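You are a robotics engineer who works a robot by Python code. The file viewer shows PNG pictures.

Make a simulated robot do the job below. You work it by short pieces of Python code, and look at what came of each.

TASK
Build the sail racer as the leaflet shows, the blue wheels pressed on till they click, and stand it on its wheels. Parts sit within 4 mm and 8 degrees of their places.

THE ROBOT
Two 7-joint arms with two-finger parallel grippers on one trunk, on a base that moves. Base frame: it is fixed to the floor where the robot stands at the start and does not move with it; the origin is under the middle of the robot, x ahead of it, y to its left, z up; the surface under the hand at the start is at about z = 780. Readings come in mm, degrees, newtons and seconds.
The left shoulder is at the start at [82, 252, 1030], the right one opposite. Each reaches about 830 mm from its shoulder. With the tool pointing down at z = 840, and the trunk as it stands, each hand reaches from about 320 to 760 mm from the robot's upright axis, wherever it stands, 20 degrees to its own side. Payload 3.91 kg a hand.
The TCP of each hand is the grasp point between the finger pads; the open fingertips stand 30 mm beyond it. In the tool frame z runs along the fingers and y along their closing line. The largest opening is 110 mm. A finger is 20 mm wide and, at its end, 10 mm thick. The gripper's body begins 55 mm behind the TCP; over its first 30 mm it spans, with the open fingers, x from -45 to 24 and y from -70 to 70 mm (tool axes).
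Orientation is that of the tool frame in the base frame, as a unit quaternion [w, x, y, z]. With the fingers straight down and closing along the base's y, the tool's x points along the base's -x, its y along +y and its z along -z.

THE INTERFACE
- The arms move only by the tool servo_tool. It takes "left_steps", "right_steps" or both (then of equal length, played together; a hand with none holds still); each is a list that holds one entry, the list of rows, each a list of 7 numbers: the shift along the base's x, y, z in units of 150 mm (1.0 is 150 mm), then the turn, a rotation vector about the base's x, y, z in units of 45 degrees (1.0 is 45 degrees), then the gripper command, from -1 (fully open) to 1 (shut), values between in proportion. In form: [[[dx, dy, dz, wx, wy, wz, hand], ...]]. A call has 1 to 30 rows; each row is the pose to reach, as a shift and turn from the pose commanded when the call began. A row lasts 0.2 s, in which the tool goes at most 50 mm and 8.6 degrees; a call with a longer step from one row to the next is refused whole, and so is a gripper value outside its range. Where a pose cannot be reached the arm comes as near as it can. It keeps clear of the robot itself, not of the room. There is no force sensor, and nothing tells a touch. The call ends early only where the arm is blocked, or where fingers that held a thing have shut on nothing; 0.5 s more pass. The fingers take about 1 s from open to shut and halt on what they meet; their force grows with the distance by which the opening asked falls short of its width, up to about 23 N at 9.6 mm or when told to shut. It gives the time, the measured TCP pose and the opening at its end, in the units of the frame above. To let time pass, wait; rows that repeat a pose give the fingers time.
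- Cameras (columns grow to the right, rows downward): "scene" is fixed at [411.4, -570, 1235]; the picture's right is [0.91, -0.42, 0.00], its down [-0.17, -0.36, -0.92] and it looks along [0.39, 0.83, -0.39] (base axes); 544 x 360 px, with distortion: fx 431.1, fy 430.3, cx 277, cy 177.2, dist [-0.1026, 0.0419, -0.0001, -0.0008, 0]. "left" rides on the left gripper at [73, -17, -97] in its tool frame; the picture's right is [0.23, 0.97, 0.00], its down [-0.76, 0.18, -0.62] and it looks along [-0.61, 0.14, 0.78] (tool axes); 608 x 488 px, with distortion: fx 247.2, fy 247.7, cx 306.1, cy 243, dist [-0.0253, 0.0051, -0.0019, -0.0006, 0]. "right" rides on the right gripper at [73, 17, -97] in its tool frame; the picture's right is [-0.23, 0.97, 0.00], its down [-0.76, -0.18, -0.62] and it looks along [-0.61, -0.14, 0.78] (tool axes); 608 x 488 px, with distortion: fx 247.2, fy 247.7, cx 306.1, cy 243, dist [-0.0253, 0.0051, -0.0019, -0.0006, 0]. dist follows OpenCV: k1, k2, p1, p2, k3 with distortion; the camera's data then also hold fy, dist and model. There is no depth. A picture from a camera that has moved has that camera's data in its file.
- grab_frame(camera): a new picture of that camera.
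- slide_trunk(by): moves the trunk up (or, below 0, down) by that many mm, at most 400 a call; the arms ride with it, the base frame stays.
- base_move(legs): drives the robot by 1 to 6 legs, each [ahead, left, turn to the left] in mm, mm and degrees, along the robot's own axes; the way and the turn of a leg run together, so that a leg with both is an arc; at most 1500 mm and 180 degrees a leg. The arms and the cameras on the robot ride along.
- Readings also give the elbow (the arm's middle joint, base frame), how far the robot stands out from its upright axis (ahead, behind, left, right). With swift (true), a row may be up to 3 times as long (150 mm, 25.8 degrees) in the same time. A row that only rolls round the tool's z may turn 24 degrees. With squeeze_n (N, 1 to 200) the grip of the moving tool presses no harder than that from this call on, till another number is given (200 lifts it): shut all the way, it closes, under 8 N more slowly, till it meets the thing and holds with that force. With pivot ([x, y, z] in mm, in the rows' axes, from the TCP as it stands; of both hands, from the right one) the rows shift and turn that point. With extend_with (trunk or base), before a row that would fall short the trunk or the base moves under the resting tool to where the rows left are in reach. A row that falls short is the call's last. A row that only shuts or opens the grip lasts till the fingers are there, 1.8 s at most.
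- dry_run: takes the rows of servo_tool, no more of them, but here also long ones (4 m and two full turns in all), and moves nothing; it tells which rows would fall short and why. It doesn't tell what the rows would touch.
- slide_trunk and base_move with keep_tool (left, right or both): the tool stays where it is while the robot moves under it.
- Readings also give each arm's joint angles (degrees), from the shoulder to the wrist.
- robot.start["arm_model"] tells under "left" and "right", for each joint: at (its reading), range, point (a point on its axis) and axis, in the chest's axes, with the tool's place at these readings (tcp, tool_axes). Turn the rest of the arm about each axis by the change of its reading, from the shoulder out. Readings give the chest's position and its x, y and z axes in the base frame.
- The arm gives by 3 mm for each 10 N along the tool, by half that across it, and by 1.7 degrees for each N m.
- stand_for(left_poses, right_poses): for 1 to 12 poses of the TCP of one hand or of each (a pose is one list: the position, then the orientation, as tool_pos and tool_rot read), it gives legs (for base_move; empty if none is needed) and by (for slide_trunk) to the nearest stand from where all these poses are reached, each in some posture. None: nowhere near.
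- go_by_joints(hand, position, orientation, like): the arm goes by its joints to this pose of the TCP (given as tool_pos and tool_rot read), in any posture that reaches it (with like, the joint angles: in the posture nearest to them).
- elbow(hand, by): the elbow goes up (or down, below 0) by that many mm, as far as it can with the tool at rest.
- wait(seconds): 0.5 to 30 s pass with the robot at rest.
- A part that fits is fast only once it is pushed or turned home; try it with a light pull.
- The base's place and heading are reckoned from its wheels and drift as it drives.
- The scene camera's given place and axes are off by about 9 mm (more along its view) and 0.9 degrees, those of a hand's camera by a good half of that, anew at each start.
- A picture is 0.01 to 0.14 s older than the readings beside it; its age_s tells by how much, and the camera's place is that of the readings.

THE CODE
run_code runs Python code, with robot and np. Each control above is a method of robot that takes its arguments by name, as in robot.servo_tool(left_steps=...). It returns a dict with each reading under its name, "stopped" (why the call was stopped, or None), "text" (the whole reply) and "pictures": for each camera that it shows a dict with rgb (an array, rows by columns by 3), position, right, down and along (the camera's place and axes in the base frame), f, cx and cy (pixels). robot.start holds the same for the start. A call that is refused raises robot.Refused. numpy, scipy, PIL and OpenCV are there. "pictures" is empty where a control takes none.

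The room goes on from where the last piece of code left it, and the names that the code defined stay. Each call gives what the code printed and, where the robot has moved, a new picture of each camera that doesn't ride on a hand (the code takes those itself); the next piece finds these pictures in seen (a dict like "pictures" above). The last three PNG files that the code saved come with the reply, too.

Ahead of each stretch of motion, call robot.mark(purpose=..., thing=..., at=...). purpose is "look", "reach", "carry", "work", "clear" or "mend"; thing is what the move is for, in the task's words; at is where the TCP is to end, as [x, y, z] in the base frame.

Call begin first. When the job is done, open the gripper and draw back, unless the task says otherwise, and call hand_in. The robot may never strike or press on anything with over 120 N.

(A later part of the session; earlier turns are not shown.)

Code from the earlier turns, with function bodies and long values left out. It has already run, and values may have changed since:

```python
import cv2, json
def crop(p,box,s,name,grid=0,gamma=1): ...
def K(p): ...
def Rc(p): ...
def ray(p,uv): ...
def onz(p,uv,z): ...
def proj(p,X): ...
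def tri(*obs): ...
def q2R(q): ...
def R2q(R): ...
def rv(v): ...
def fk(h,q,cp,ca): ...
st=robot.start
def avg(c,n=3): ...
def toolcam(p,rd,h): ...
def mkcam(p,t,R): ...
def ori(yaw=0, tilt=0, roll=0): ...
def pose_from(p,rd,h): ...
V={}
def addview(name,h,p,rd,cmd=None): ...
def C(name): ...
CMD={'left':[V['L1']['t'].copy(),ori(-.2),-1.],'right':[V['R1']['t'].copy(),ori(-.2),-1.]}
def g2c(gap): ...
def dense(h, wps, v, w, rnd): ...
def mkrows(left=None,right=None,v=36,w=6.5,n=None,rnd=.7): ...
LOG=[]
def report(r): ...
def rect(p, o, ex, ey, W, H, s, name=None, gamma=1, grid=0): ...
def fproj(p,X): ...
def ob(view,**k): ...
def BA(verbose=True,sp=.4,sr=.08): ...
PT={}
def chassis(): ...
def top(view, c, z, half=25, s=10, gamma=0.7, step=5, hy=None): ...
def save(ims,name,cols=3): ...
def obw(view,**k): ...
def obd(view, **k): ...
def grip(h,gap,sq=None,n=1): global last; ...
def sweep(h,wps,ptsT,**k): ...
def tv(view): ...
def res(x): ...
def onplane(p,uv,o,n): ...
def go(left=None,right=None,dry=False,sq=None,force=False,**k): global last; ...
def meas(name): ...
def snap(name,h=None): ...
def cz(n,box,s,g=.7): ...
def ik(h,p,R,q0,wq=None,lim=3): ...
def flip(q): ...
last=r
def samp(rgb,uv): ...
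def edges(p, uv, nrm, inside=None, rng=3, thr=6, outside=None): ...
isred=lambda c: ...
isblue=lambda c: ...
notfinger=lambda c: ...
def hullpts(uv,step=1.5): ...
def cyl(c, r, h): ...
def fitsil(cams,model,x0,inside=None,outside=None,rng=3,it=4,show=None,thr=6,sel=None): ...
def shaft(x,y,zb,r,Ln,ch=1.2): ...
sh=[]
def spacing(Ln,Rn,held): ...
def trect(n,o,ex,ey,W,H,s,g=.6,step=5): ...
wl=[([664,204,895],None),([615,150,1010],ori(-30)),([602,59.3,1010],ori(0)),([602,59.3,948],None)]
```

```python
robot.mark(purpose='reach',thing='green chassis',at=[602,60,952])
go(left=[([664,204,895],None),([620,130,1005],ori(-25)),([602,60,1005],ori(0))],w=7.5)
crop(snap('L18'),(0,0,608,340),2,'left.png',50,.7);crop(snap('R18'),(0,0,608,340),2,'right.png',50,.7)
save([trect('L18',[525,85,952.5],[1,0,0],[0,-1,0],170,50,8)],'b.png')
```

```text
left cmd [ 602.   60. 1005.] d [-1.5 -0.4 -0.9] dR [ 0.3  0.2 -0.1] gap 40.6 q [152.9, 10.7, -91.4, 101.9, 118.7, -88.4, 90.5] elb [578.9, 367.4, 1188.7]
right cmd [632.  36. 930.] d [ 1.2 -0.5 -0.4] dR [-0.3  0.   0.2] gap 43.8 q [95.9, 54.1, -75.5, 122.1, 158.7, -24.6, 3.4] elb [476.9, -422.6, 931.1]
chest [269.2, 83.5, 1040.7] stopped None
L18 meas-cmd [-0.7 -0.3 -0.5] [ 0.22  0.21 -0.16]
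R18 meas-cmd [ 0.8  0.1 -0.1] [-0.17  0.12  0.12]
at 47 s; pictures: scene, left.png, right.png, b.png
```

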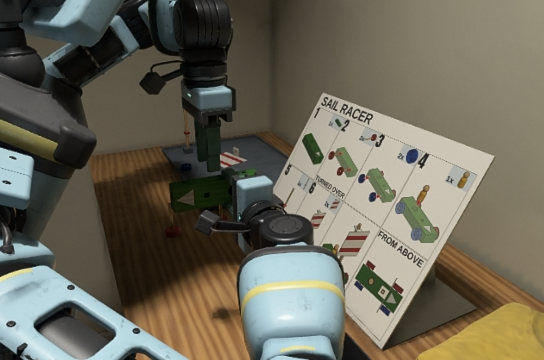

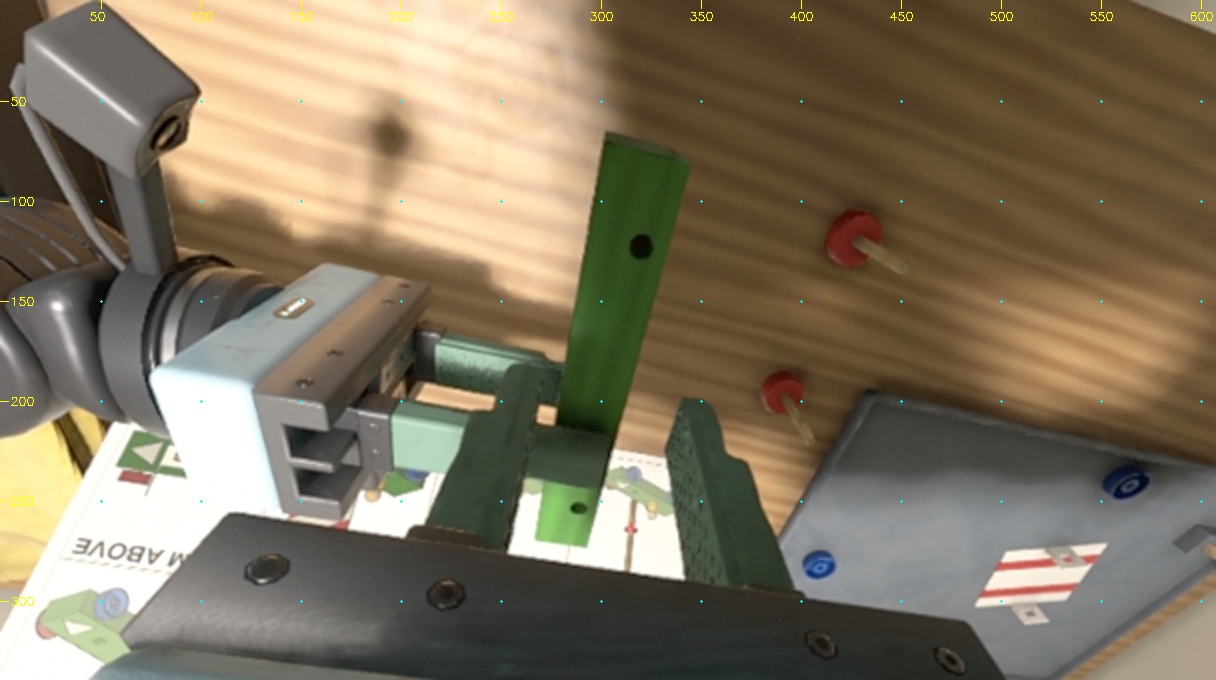

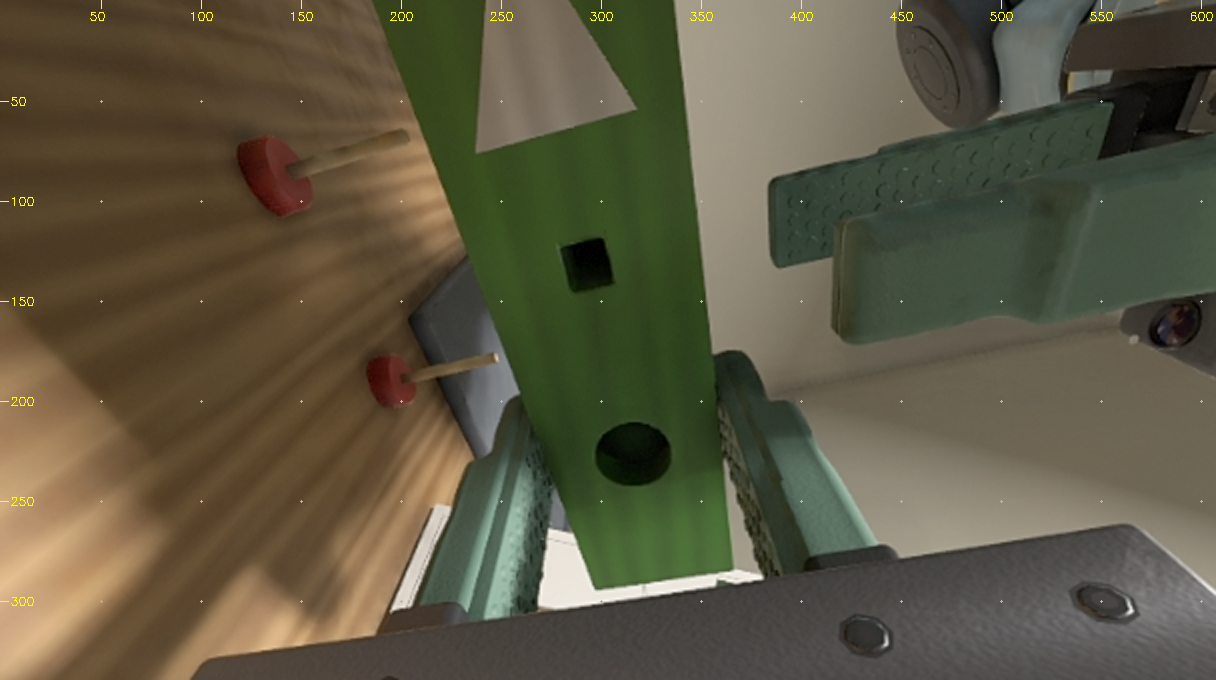

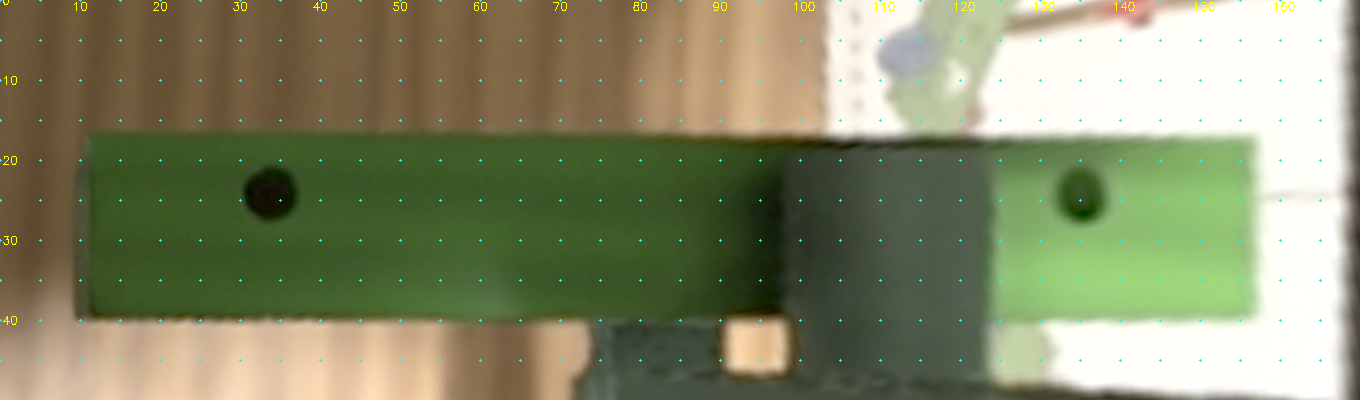

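```python
sh=[]
for c in[(560,204),(664.4,205.6)]:
    print(fitsil([C('L18')],lambda x:shaft(x[0],x[1],792.5,3,x[2]),[*c,58],show=sh))
save(sh+[top('L18',PT[k],PT[k][2],20) for k in('b1','b2','s1','s2','s4')],'a.png',4)
v=V['L18'];ft=np.array([[x,y,30] for y in(20.3,-20.3) for x in(9.4,-9.4)])@v['R'].T+v['t'];print(ft,fproj(C('R18'),ft))
crop(C('R18'),(360,60,500,190),7,'b.png',10,.6)
v=V['R18'];ft=np.array([[x,y,-55] for y in(21.9,-21.9) for x in(10,-10)])@v['R'].T+v['t'];print(ft,fproj(C('L18'),ft))
```

```text
(array([560.5 , 201.96,  57.4 ]), [47], np.float64(0.1))
(array([667.35, 205.89,  54.64]), [38], np.float64(0.17))
[[591.83  80.11 974.58]
 [610.63  80.06 974.51]
 [591.71  39.51 974.42]
 [610.51  39.46 974.35]] [[388.16  93.64]
 [389.16 134.7 ]
 [418.41 111.2 ]
 [416.13 164.07]]
[[622.93 -18.88 952.01]
 [642.93 -18.84 951.96]
 [622.84 -19.01 908.21]
 [642.84 -18.97 908.16]] [[184.78 194.79]
 [187.02 218.78]
 [204.42 169.74]
 [205.16 191.32]]
at 47 s; pictures: a.png, b.png
```

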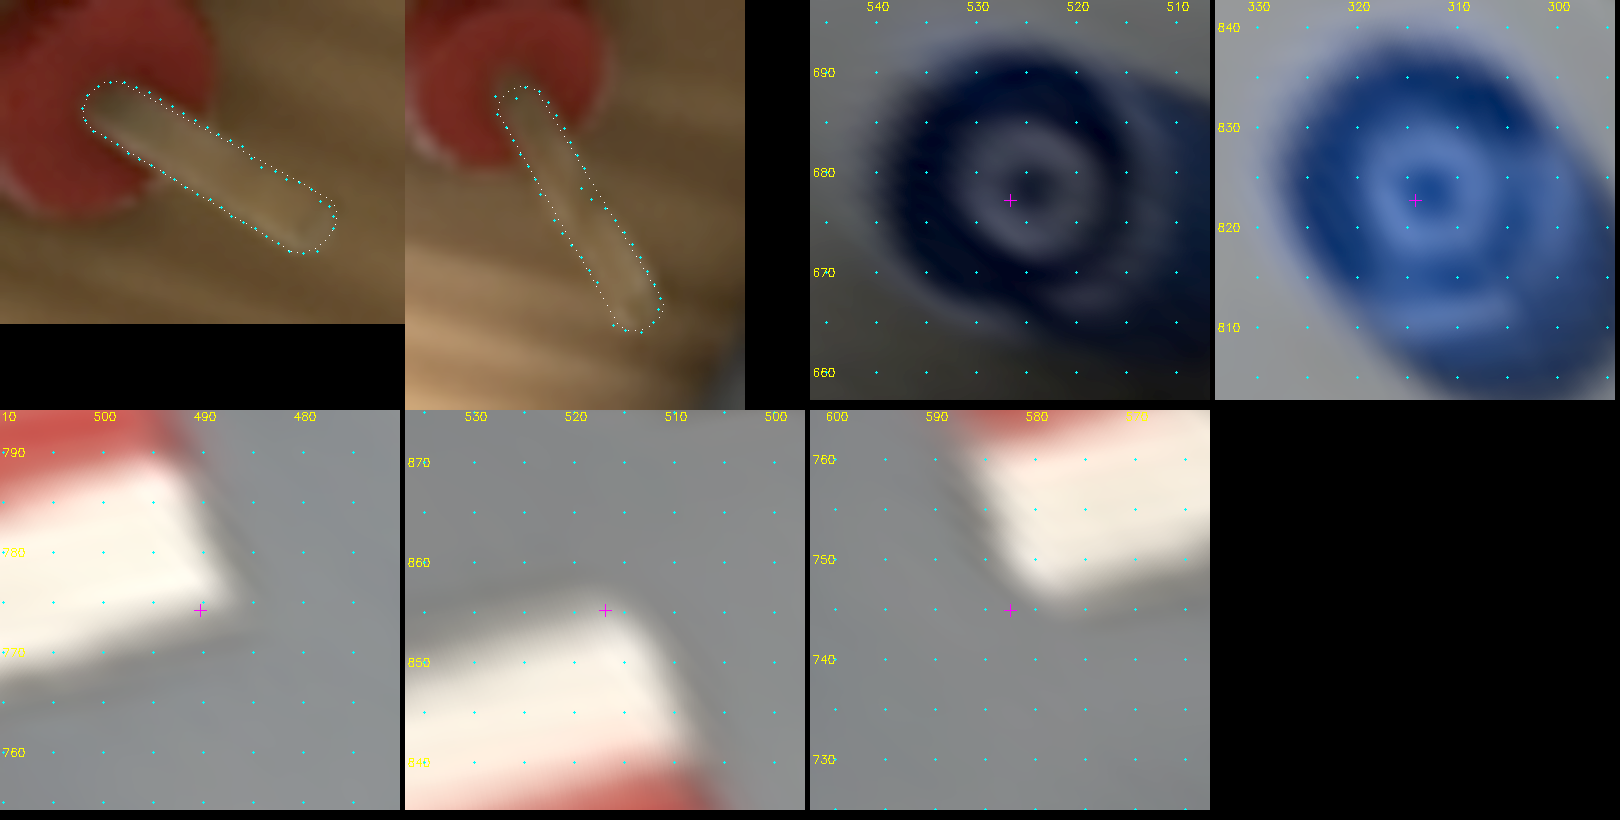

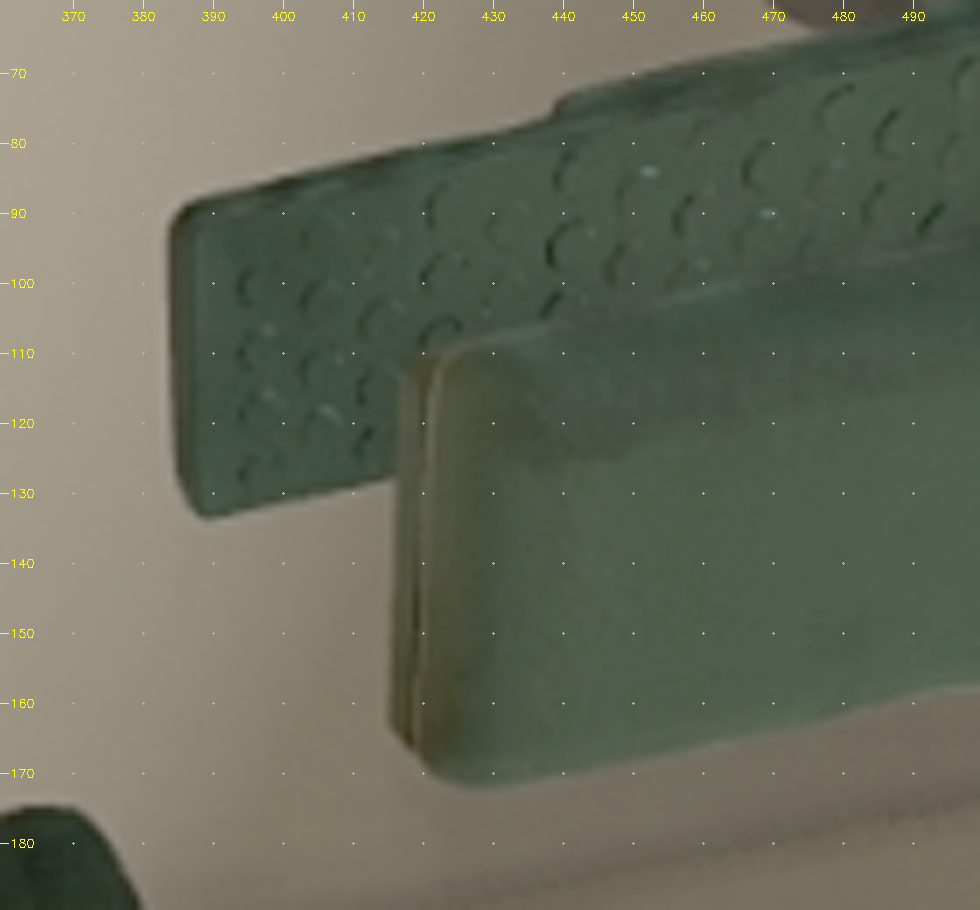

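```python
robot.mark(purpose='reach',thing='green chassis',at=[602,57.6,952])
go(left=[([602,57.6,952],ori(0),33)],v=22)
crop(snap('L19'),(0,0,608,340),2,'left.png',50,.7);crop(snap('R19'),(0,0,608,340),2,'right.png',50,.7)
print(V['L19']['t'])
save([trect(n,[525,85,951],[1,0,0],[0,-1,0],170,50,8) for n in('L18','L19')],'b.png',1)
```

```text
left cmd [602.   57.6 952. ] d [ 0.   1.1 -0.1] dR [ 0.2  0.1 -0.1] gap 33.7 q [149.5, 10.4, -95.7, 105.5, 114.0, -83.1, 92.4] elb [589.6, 363.8, 1167.1]
right cmd [632.  36. 930.] d [ 1.2 -0.5 -0.4] dR [-0.3  0.   0.2] gap 43.8 q [96.1, 54.2, -75.5, 122.2, 158.7, -24.6, 3.6] elb [476.9, -422.6, 931.1]
chest [270.2, 84.1, 1039.5] stopped None
L19 meas-cmd [0.6 0.9 0.8] [ 0.22  0.1  -0.16]
R19 meas-cmd [ 0.7 -0.   0.4] [-0.18  0.12  0.12]
[602.61  58.55 952.85]
at 48 s; pictures: scene, left.png, right.png, b.png
```

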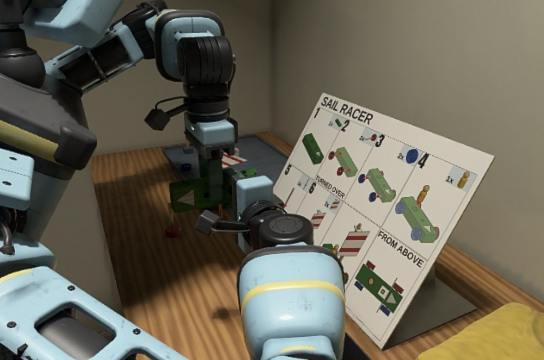

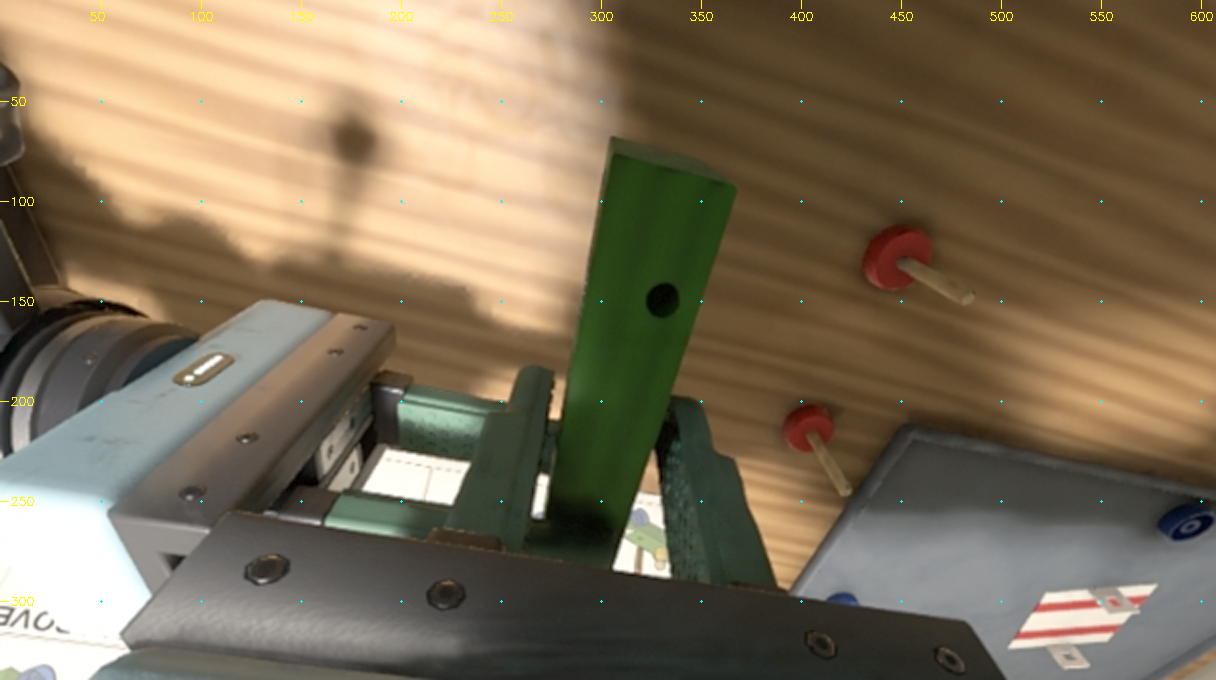

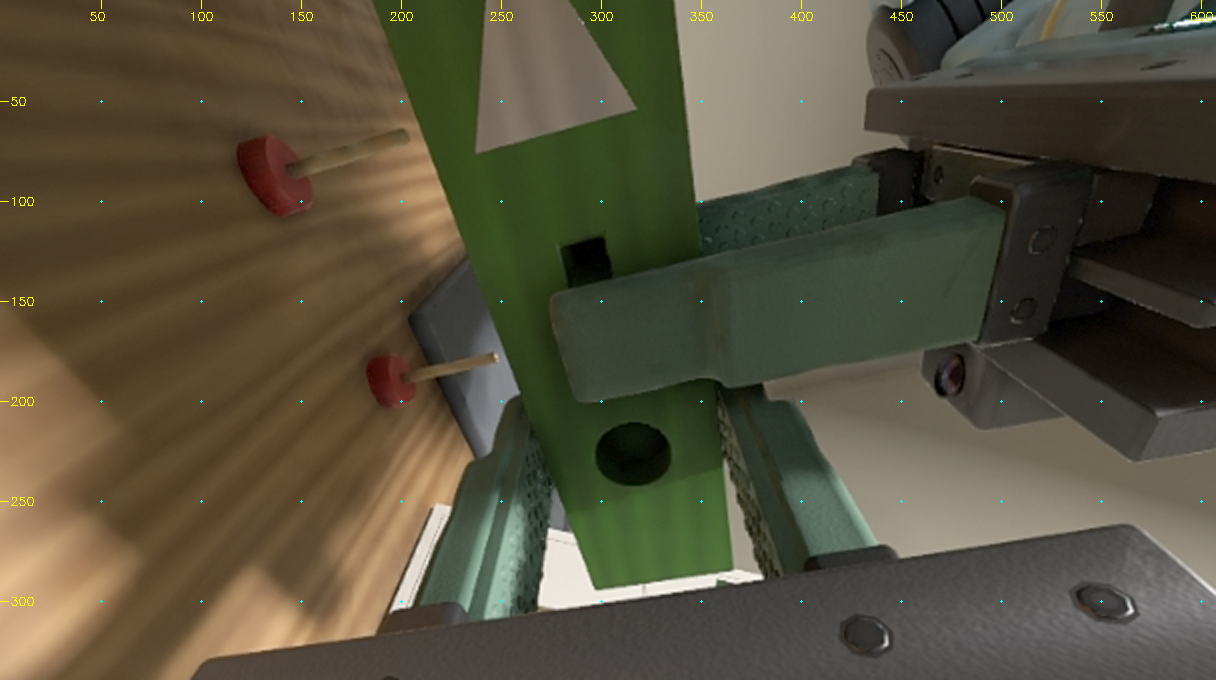

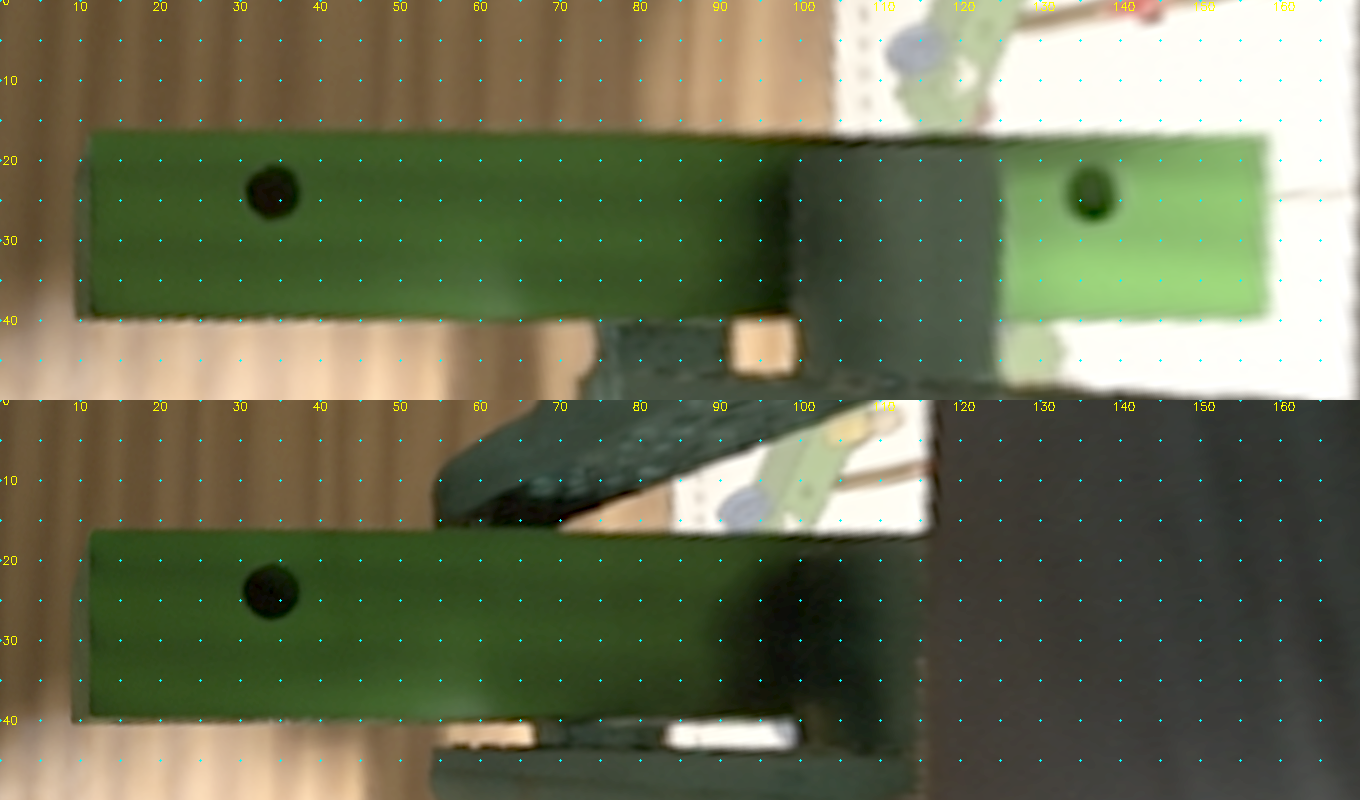

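```python
robot.mark(purpose='reach',thing='green chassis',at=[602,56.2,952])
def grip(h,gap,sq=None,shift=None):
    global last
    d=[0,0,0] if shift is None else [float(x)/150 for x in shift]
    rows=([[*d,0,0,0,CMD[h][2]]] if shift is not None else [])+[[*d,0,0,0,g2c(gap)]]
    a={h+'_steps':[rows]}
    if sq: a['squeeze_n']=sq
    r=robot.servo_tool(**a);last=r;CMD[h][2]=g2c(gap);CMD[h][0]=CMD[h][0]+150*np.array(d)
    LOG.append(({k_:v_ for k_,v_ in r.items() if k_!='pictures'},{h:(CMD[h][0].copy(),CMD[h][1].copy()) for h in CMD}));report(r)
    odd=[k_ for k_ in r if k_ not in st and 'allow a turn' not in k_]
    if r['stopped'] or odd: print(r['text'])
grip('left',0,sq=200,shift=[0,-1.4,0])
snap('L20');snap('R20')
assert 20<last['left_finger_gap']<26
robot.mark(purpose='clear',thing='green chassis',at=[632,36,930])
grip('right',66)
snap('L21');snap('R21')
save([trect(n,[525,85,951],[1,0,0],[0,-1,0],170,50,8) for n in('L20','L21')],'b.png',1)
save([trect(n,[550,48.8,960],[1,0,0],[0,0,-1],145,60,8) for n in('R20','R21')],'a.png',1)
```

```text
left cmd [602.   56.2 952. ] d [ 0.  -0.3 -1.3] dR [0.2 0.1 0. ] gap 23.6 q [149.4, 10.1, -95.7, 105.2, 114.0, -83.1, 92.5] elb [587.3, 360.0, 1165.6]
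right cmd [632.  36. 930.] d [ 1.2 -0.8 -0.4] dR [-0.1  0.2  0. ] gap 43.8 q [95.9, 54.2, -75.3, 122.2, 158.8, -24.6, 3.4] elb [479.1, -419.5, 932.4]
chest [270.2, 84.1, 1039.5] stopped None
L20 meas-cmd [0.5 0.5 0.2] [ 0.23  0.12 -0.06]
R20 meas-cmd [ 0.5 -0.2  0.4] [-0.04  0.13  0.06]
left cmd [602.   56.2 952. ] d [-0.1 -0.5 -1.5] dR [ 0.2  0.1 -0.1] gap 23.6 q [149.4, 10.0, -95.7, 105.1, 114.0, -83.1, 92.4] elb [587.3, 360.0, 1165.6]
right cmd [632.  36. 930.] d [ 1.2 -0.8 -0.4] dR [-0.1  0.2  0. ] gap 65.9 q [95.9, 54.2, -75.3, 122.2, 158.8, -24.6, 3.4] elb [479.1, -419.5, 932.4]
chest [270.2, 84.1, 1039.5] stopped None
L21 meas-cmd [0.5 0.1 0.1] [ 0.24  0.12 -0.16]
R21 meas-cmd [ 0.5 -0.2  0.4] [-0.04  0.13  0.06]
at 50 s; pictures: scene, b.png, a.png
```

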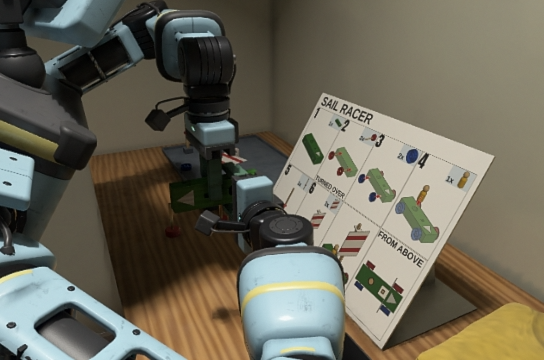

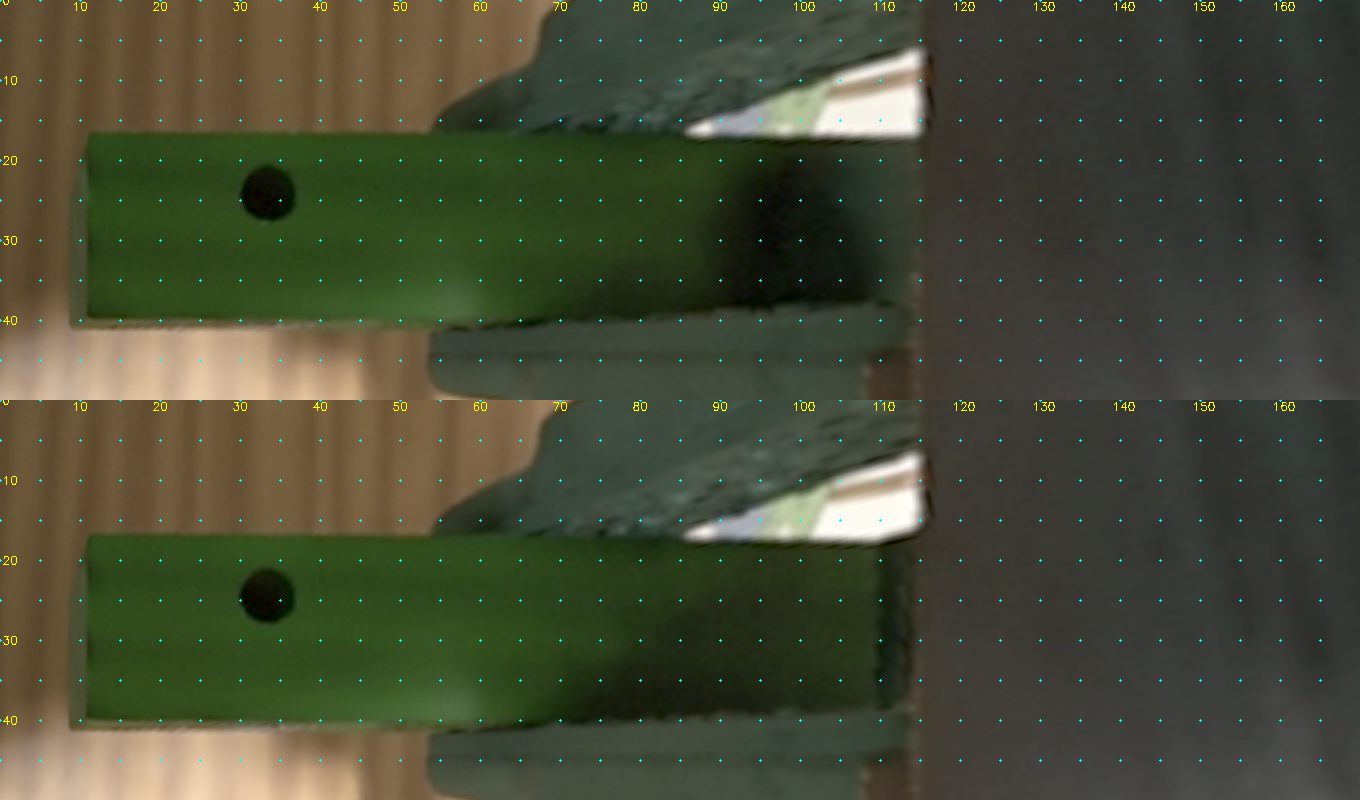

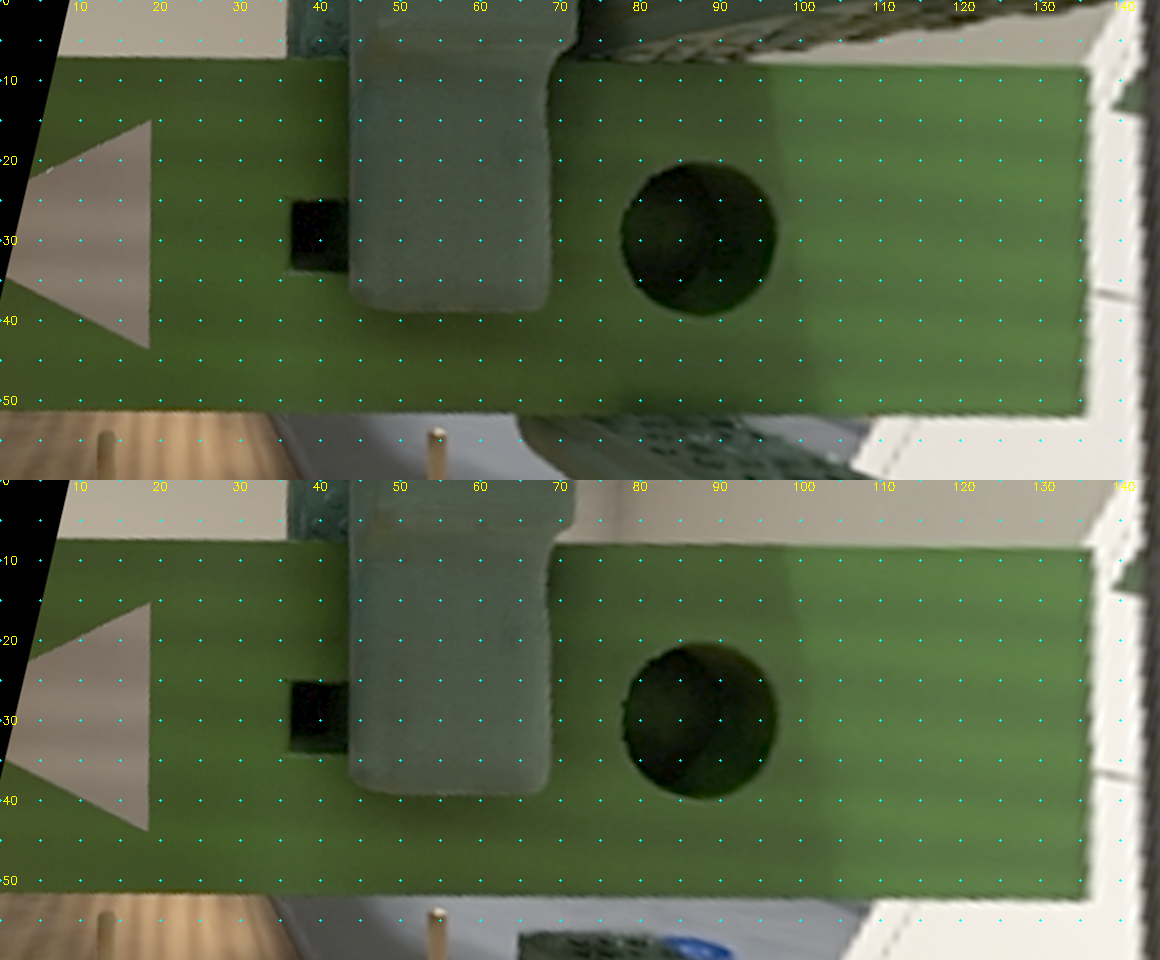

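```python
robot.mark(purpose='carry',thing='green chassis onto the axles',at=[605,200,839])
go(left=[([602,110,952],None),([605,200,915],ori(1)),([605,200,899],None,None,10)],v=30)
crop(snap('L22'),(200,30,420,300),3,'left.png',10,.7);crop(snap('R22'),(100,0,340,260),4,'right.png',10,.7)
save([trect('R22',[525,y,905],[1,0,0],[0,0,-1],175,70,8) for y in(189.5,204.8)],'a.png',1)
```

```text
left cmd [605. 200. 899.] d [0.3 3.8 0.4] dR [-0.1 -0.  -0.3] gap 23.6 q [145.4, 35.9, -101.6, 124.7, 104.9, -81.2, 87.0] elb [556.8, 505.0, 1128.4]
right cmd [632.  36. 930.] d [ 1.2 -0.8 -0.5] dR [-0.1  0.2  0. ] gap 65.9 q [95.8, 54.2, -75.3, 122.2, 158.8, -24.6, 3.3] elb [479.4, -423.5, 932.7]
chest [268.2, 83.9, 1041.4] stopped None
L22 meas-cmd [0.9 3.2 0.8] [-0.12  0.03 -0.22]
R22 meas-cmd [ 0.5 -0.2  0.1] [-0.05  0.13  0.06]
at 52 s; pictures: scene, left.png, right.png, a.png
```

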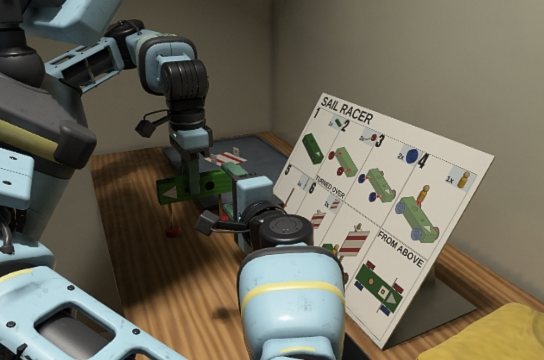

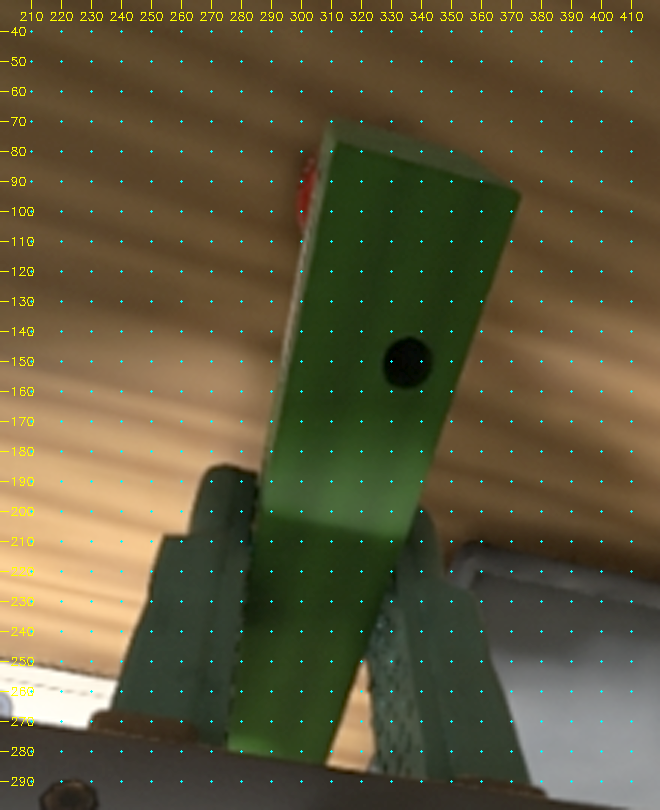

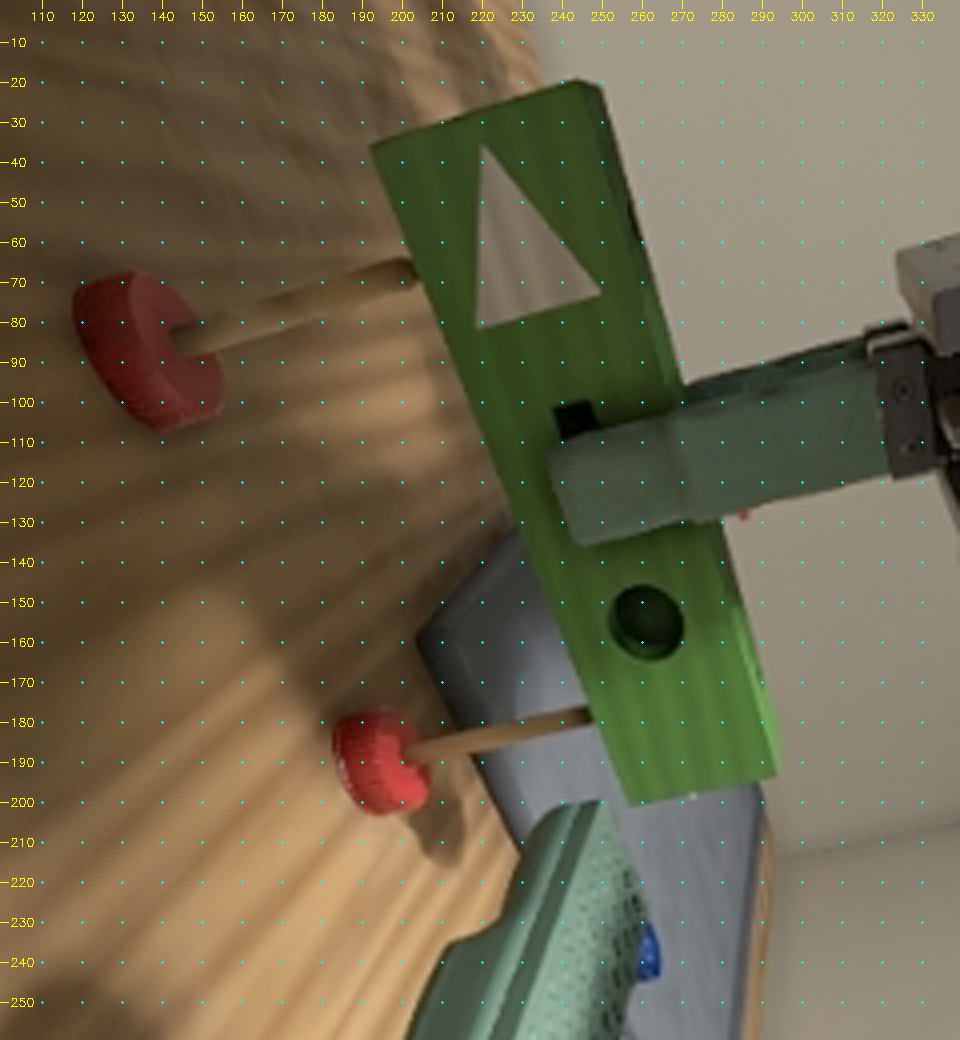

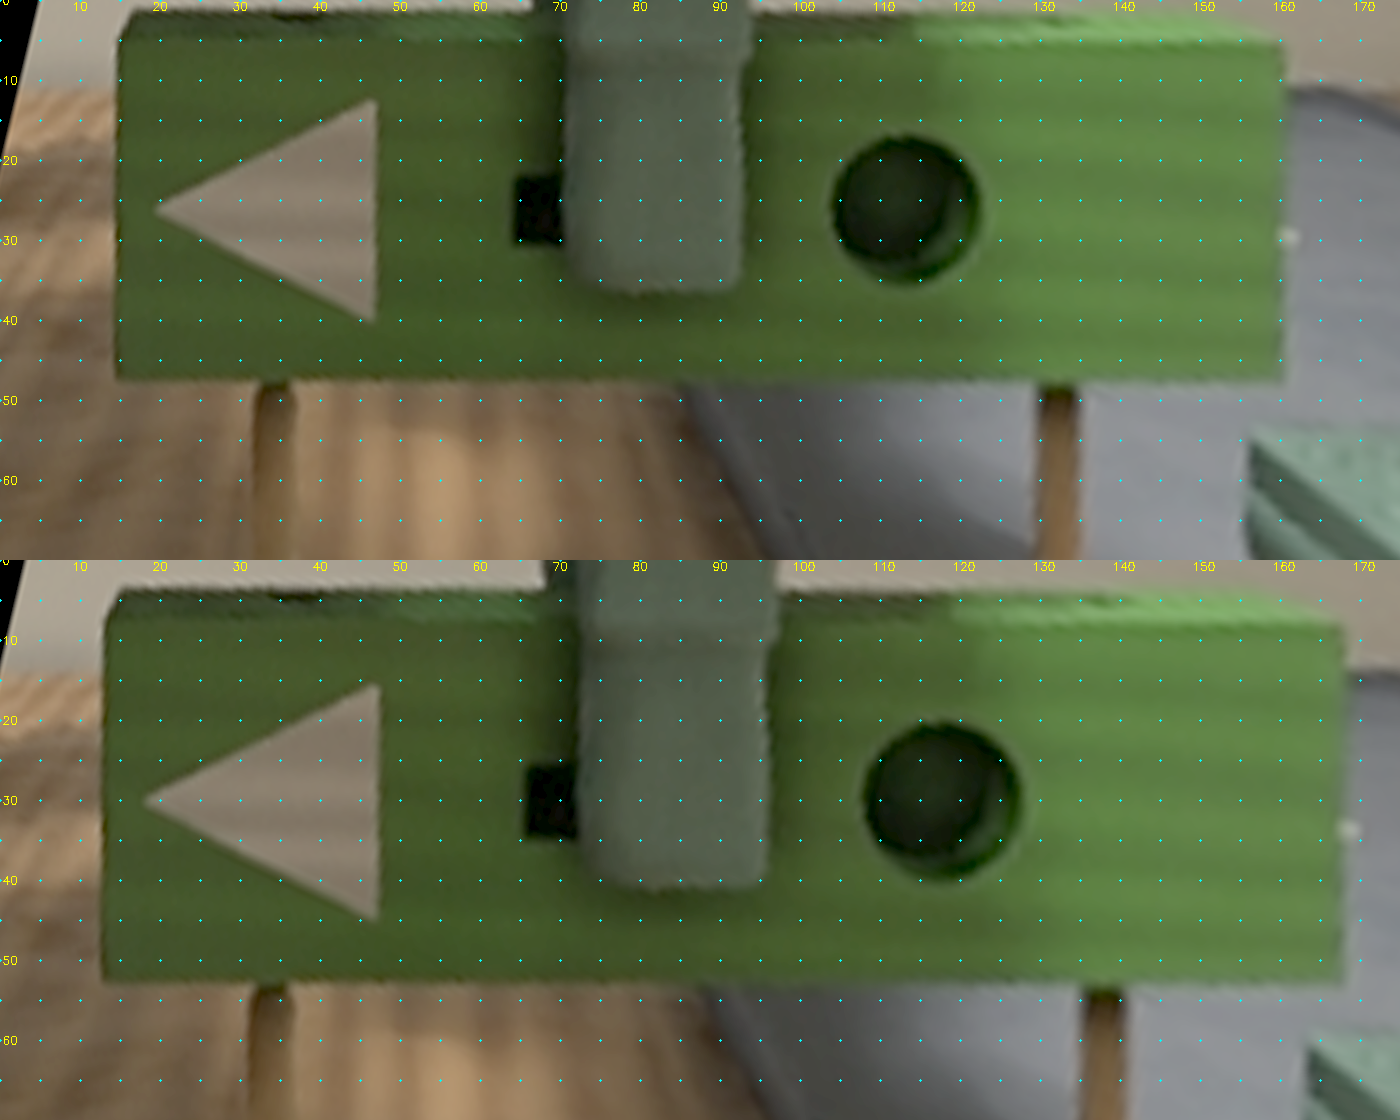

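```python
crop(C('L22'),(0,0,608,340),2,'left.png',50,.7)
print(tri((C('L15'),(311,68)),(C('L4'),(213.5,67)),(C('L3'),(228.5,83))),tri((C('L15'),(386,223)),(C('L4'),(109.5,157)),(C('L3'),(143.5,153.5))))
PT['tc']=tri((C('L15'),(311,68)),(C('L4'),(213.5,67)),(C('L3'),(228.5,83)))[0];PT['lc']=tri((C('L15'),(386,223)),(C('L4'),(109.5,157)),(C('L3'),(143.5,153.5)))[0]
save([top(n,PT['tc'],PT['tc'][2],15) for n in('L2','L3','L4','L5','L7','L9','L11','L17','L18','L21','L22','R1')],'a.png',4)
save([top(n,PT['lc'],PT['lc'][2],15) for n in('L3','L4','L5','L7','L9','L11','L17','L12','L22','R1','R2','R0')],'b.png',4)
```

```text
(array([653.74, 270.64, 790.84]), [0.2, 0.6, 0.6]) (array([737.66, 182.76, 785.07]), [1.0, 0.5, 0.8])
at 52 s; pictures: left.png, a.png, b.png
```

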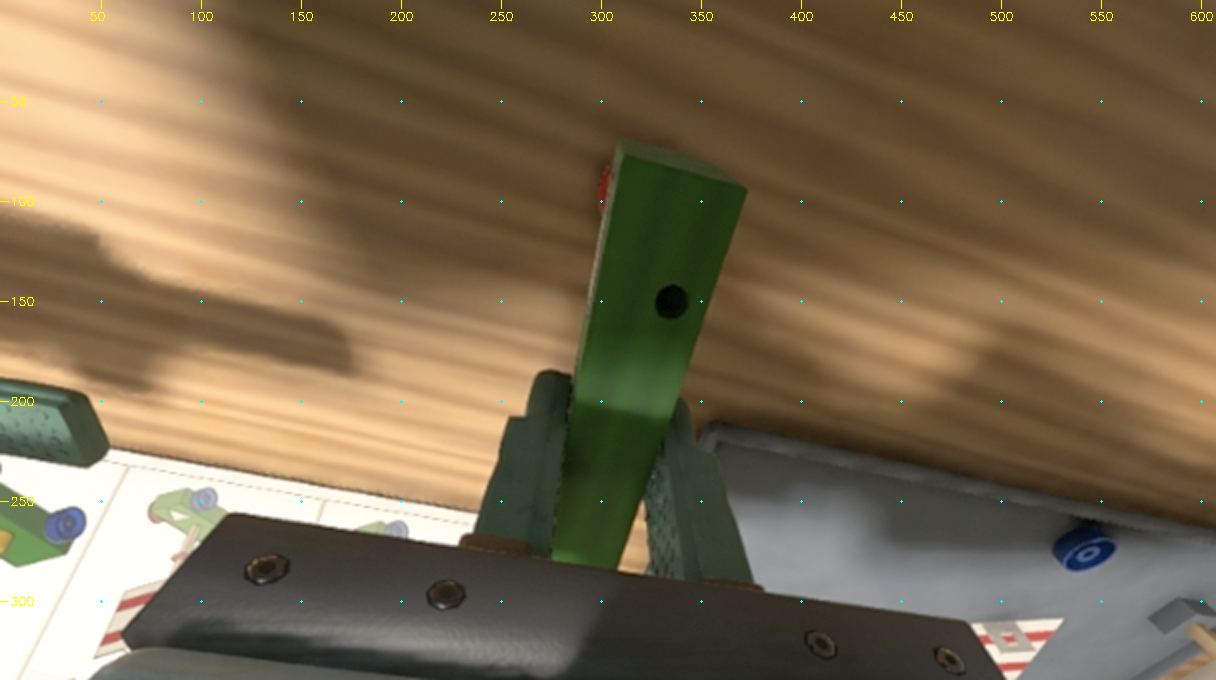

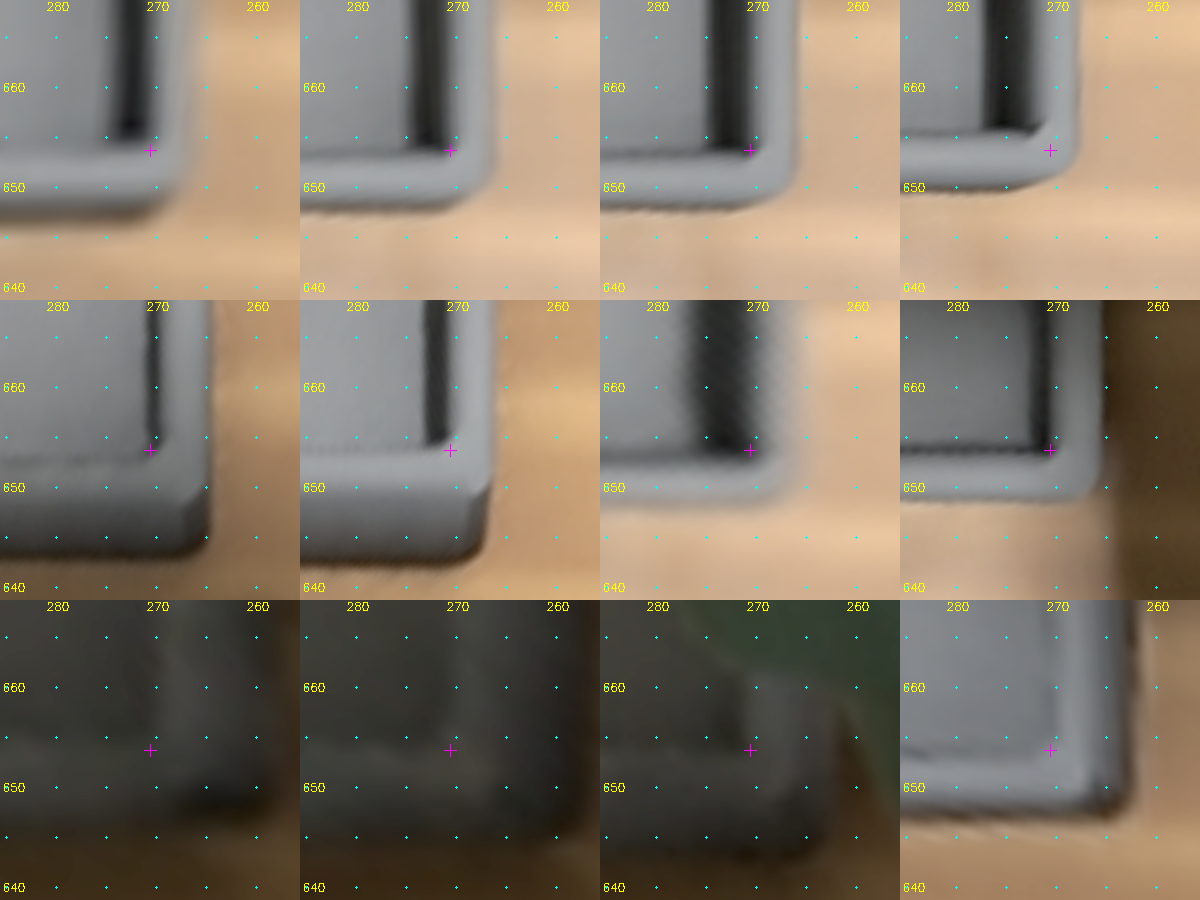

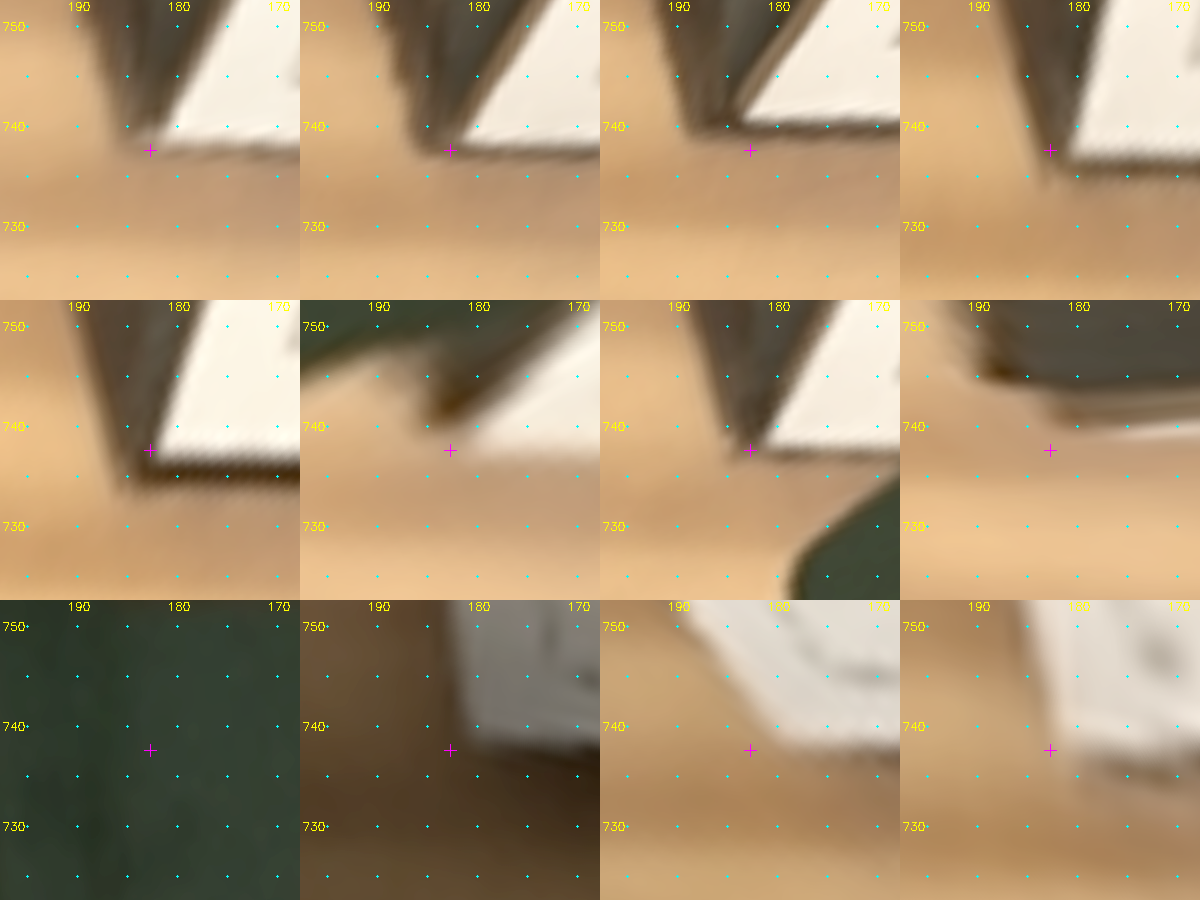

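```python
v=V['L22'];print(v['t'])
save([top('L22',(560,204),792.5,20),top('L17',(560,204),792.5,20),top('L17',(664.4,205.6),792.5,20),top('L22',(560,204),v['t'][2],20),top('L22',(610,204),v['t'][2]-.3,20),top('L22',(636,204),v['t'][2]-.5,20)],'a.png')
def inhand(n):
    v=V[n];p=C(n);z=v['t'][2]
    c0=v['t']+v['R']@[44.3,4.1,0]
    h=fitsil([p],lambda x:cyl(np.r_[x[:2],c0[2]],x[2],0),[*c0[:2],3.4]);print('hole',h,'tool',v['R'].T@(np.r_[h[0][:2],c0[2]]-v['t']))
    pt=tv(n)
    for y,sg in((11.7,1),(-11.7,-1)):
        xs=np.linspace(64,-30,60);P_=fproj(pt,np.c_[xs,xs*0+y,xs*0]);e,ok=edges(pt,P_,np.tile([sg*1.,0],(60,1)),rng=2.5)
        Q=np.array([onz(pt,u,0) for u in e[ok]]);print(Q[::5,:2].round(2).T)
inhand('L22')
```

```text
[605.92 203.18 899.77]
hole (array([561.58, 206.41,   3.45]), [36], np.float64(0.09)) tool [44.29  3.83  0.  ]
[[ 63.94  55.99  47.99  40.04  32.14  24.11  11.48   1.8   -6.2  -14.17 -22.12 -30.13]
 [ 11.45  11.51  11.35  11.41  11.7   11.43  11.94  11.4   11.23  11.21  11.31  11.12]]
[[ 64.    56.05  47.97  40.08  32.14  22.53  14.44   4.97  -2.8  -14.02]
 [-11.7  -11.63 -12.15 -11.82 -11.66 -11.92 -12.48 -12.08 -11.2  -11.49]]
at 52 s; pictures: a.png
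```

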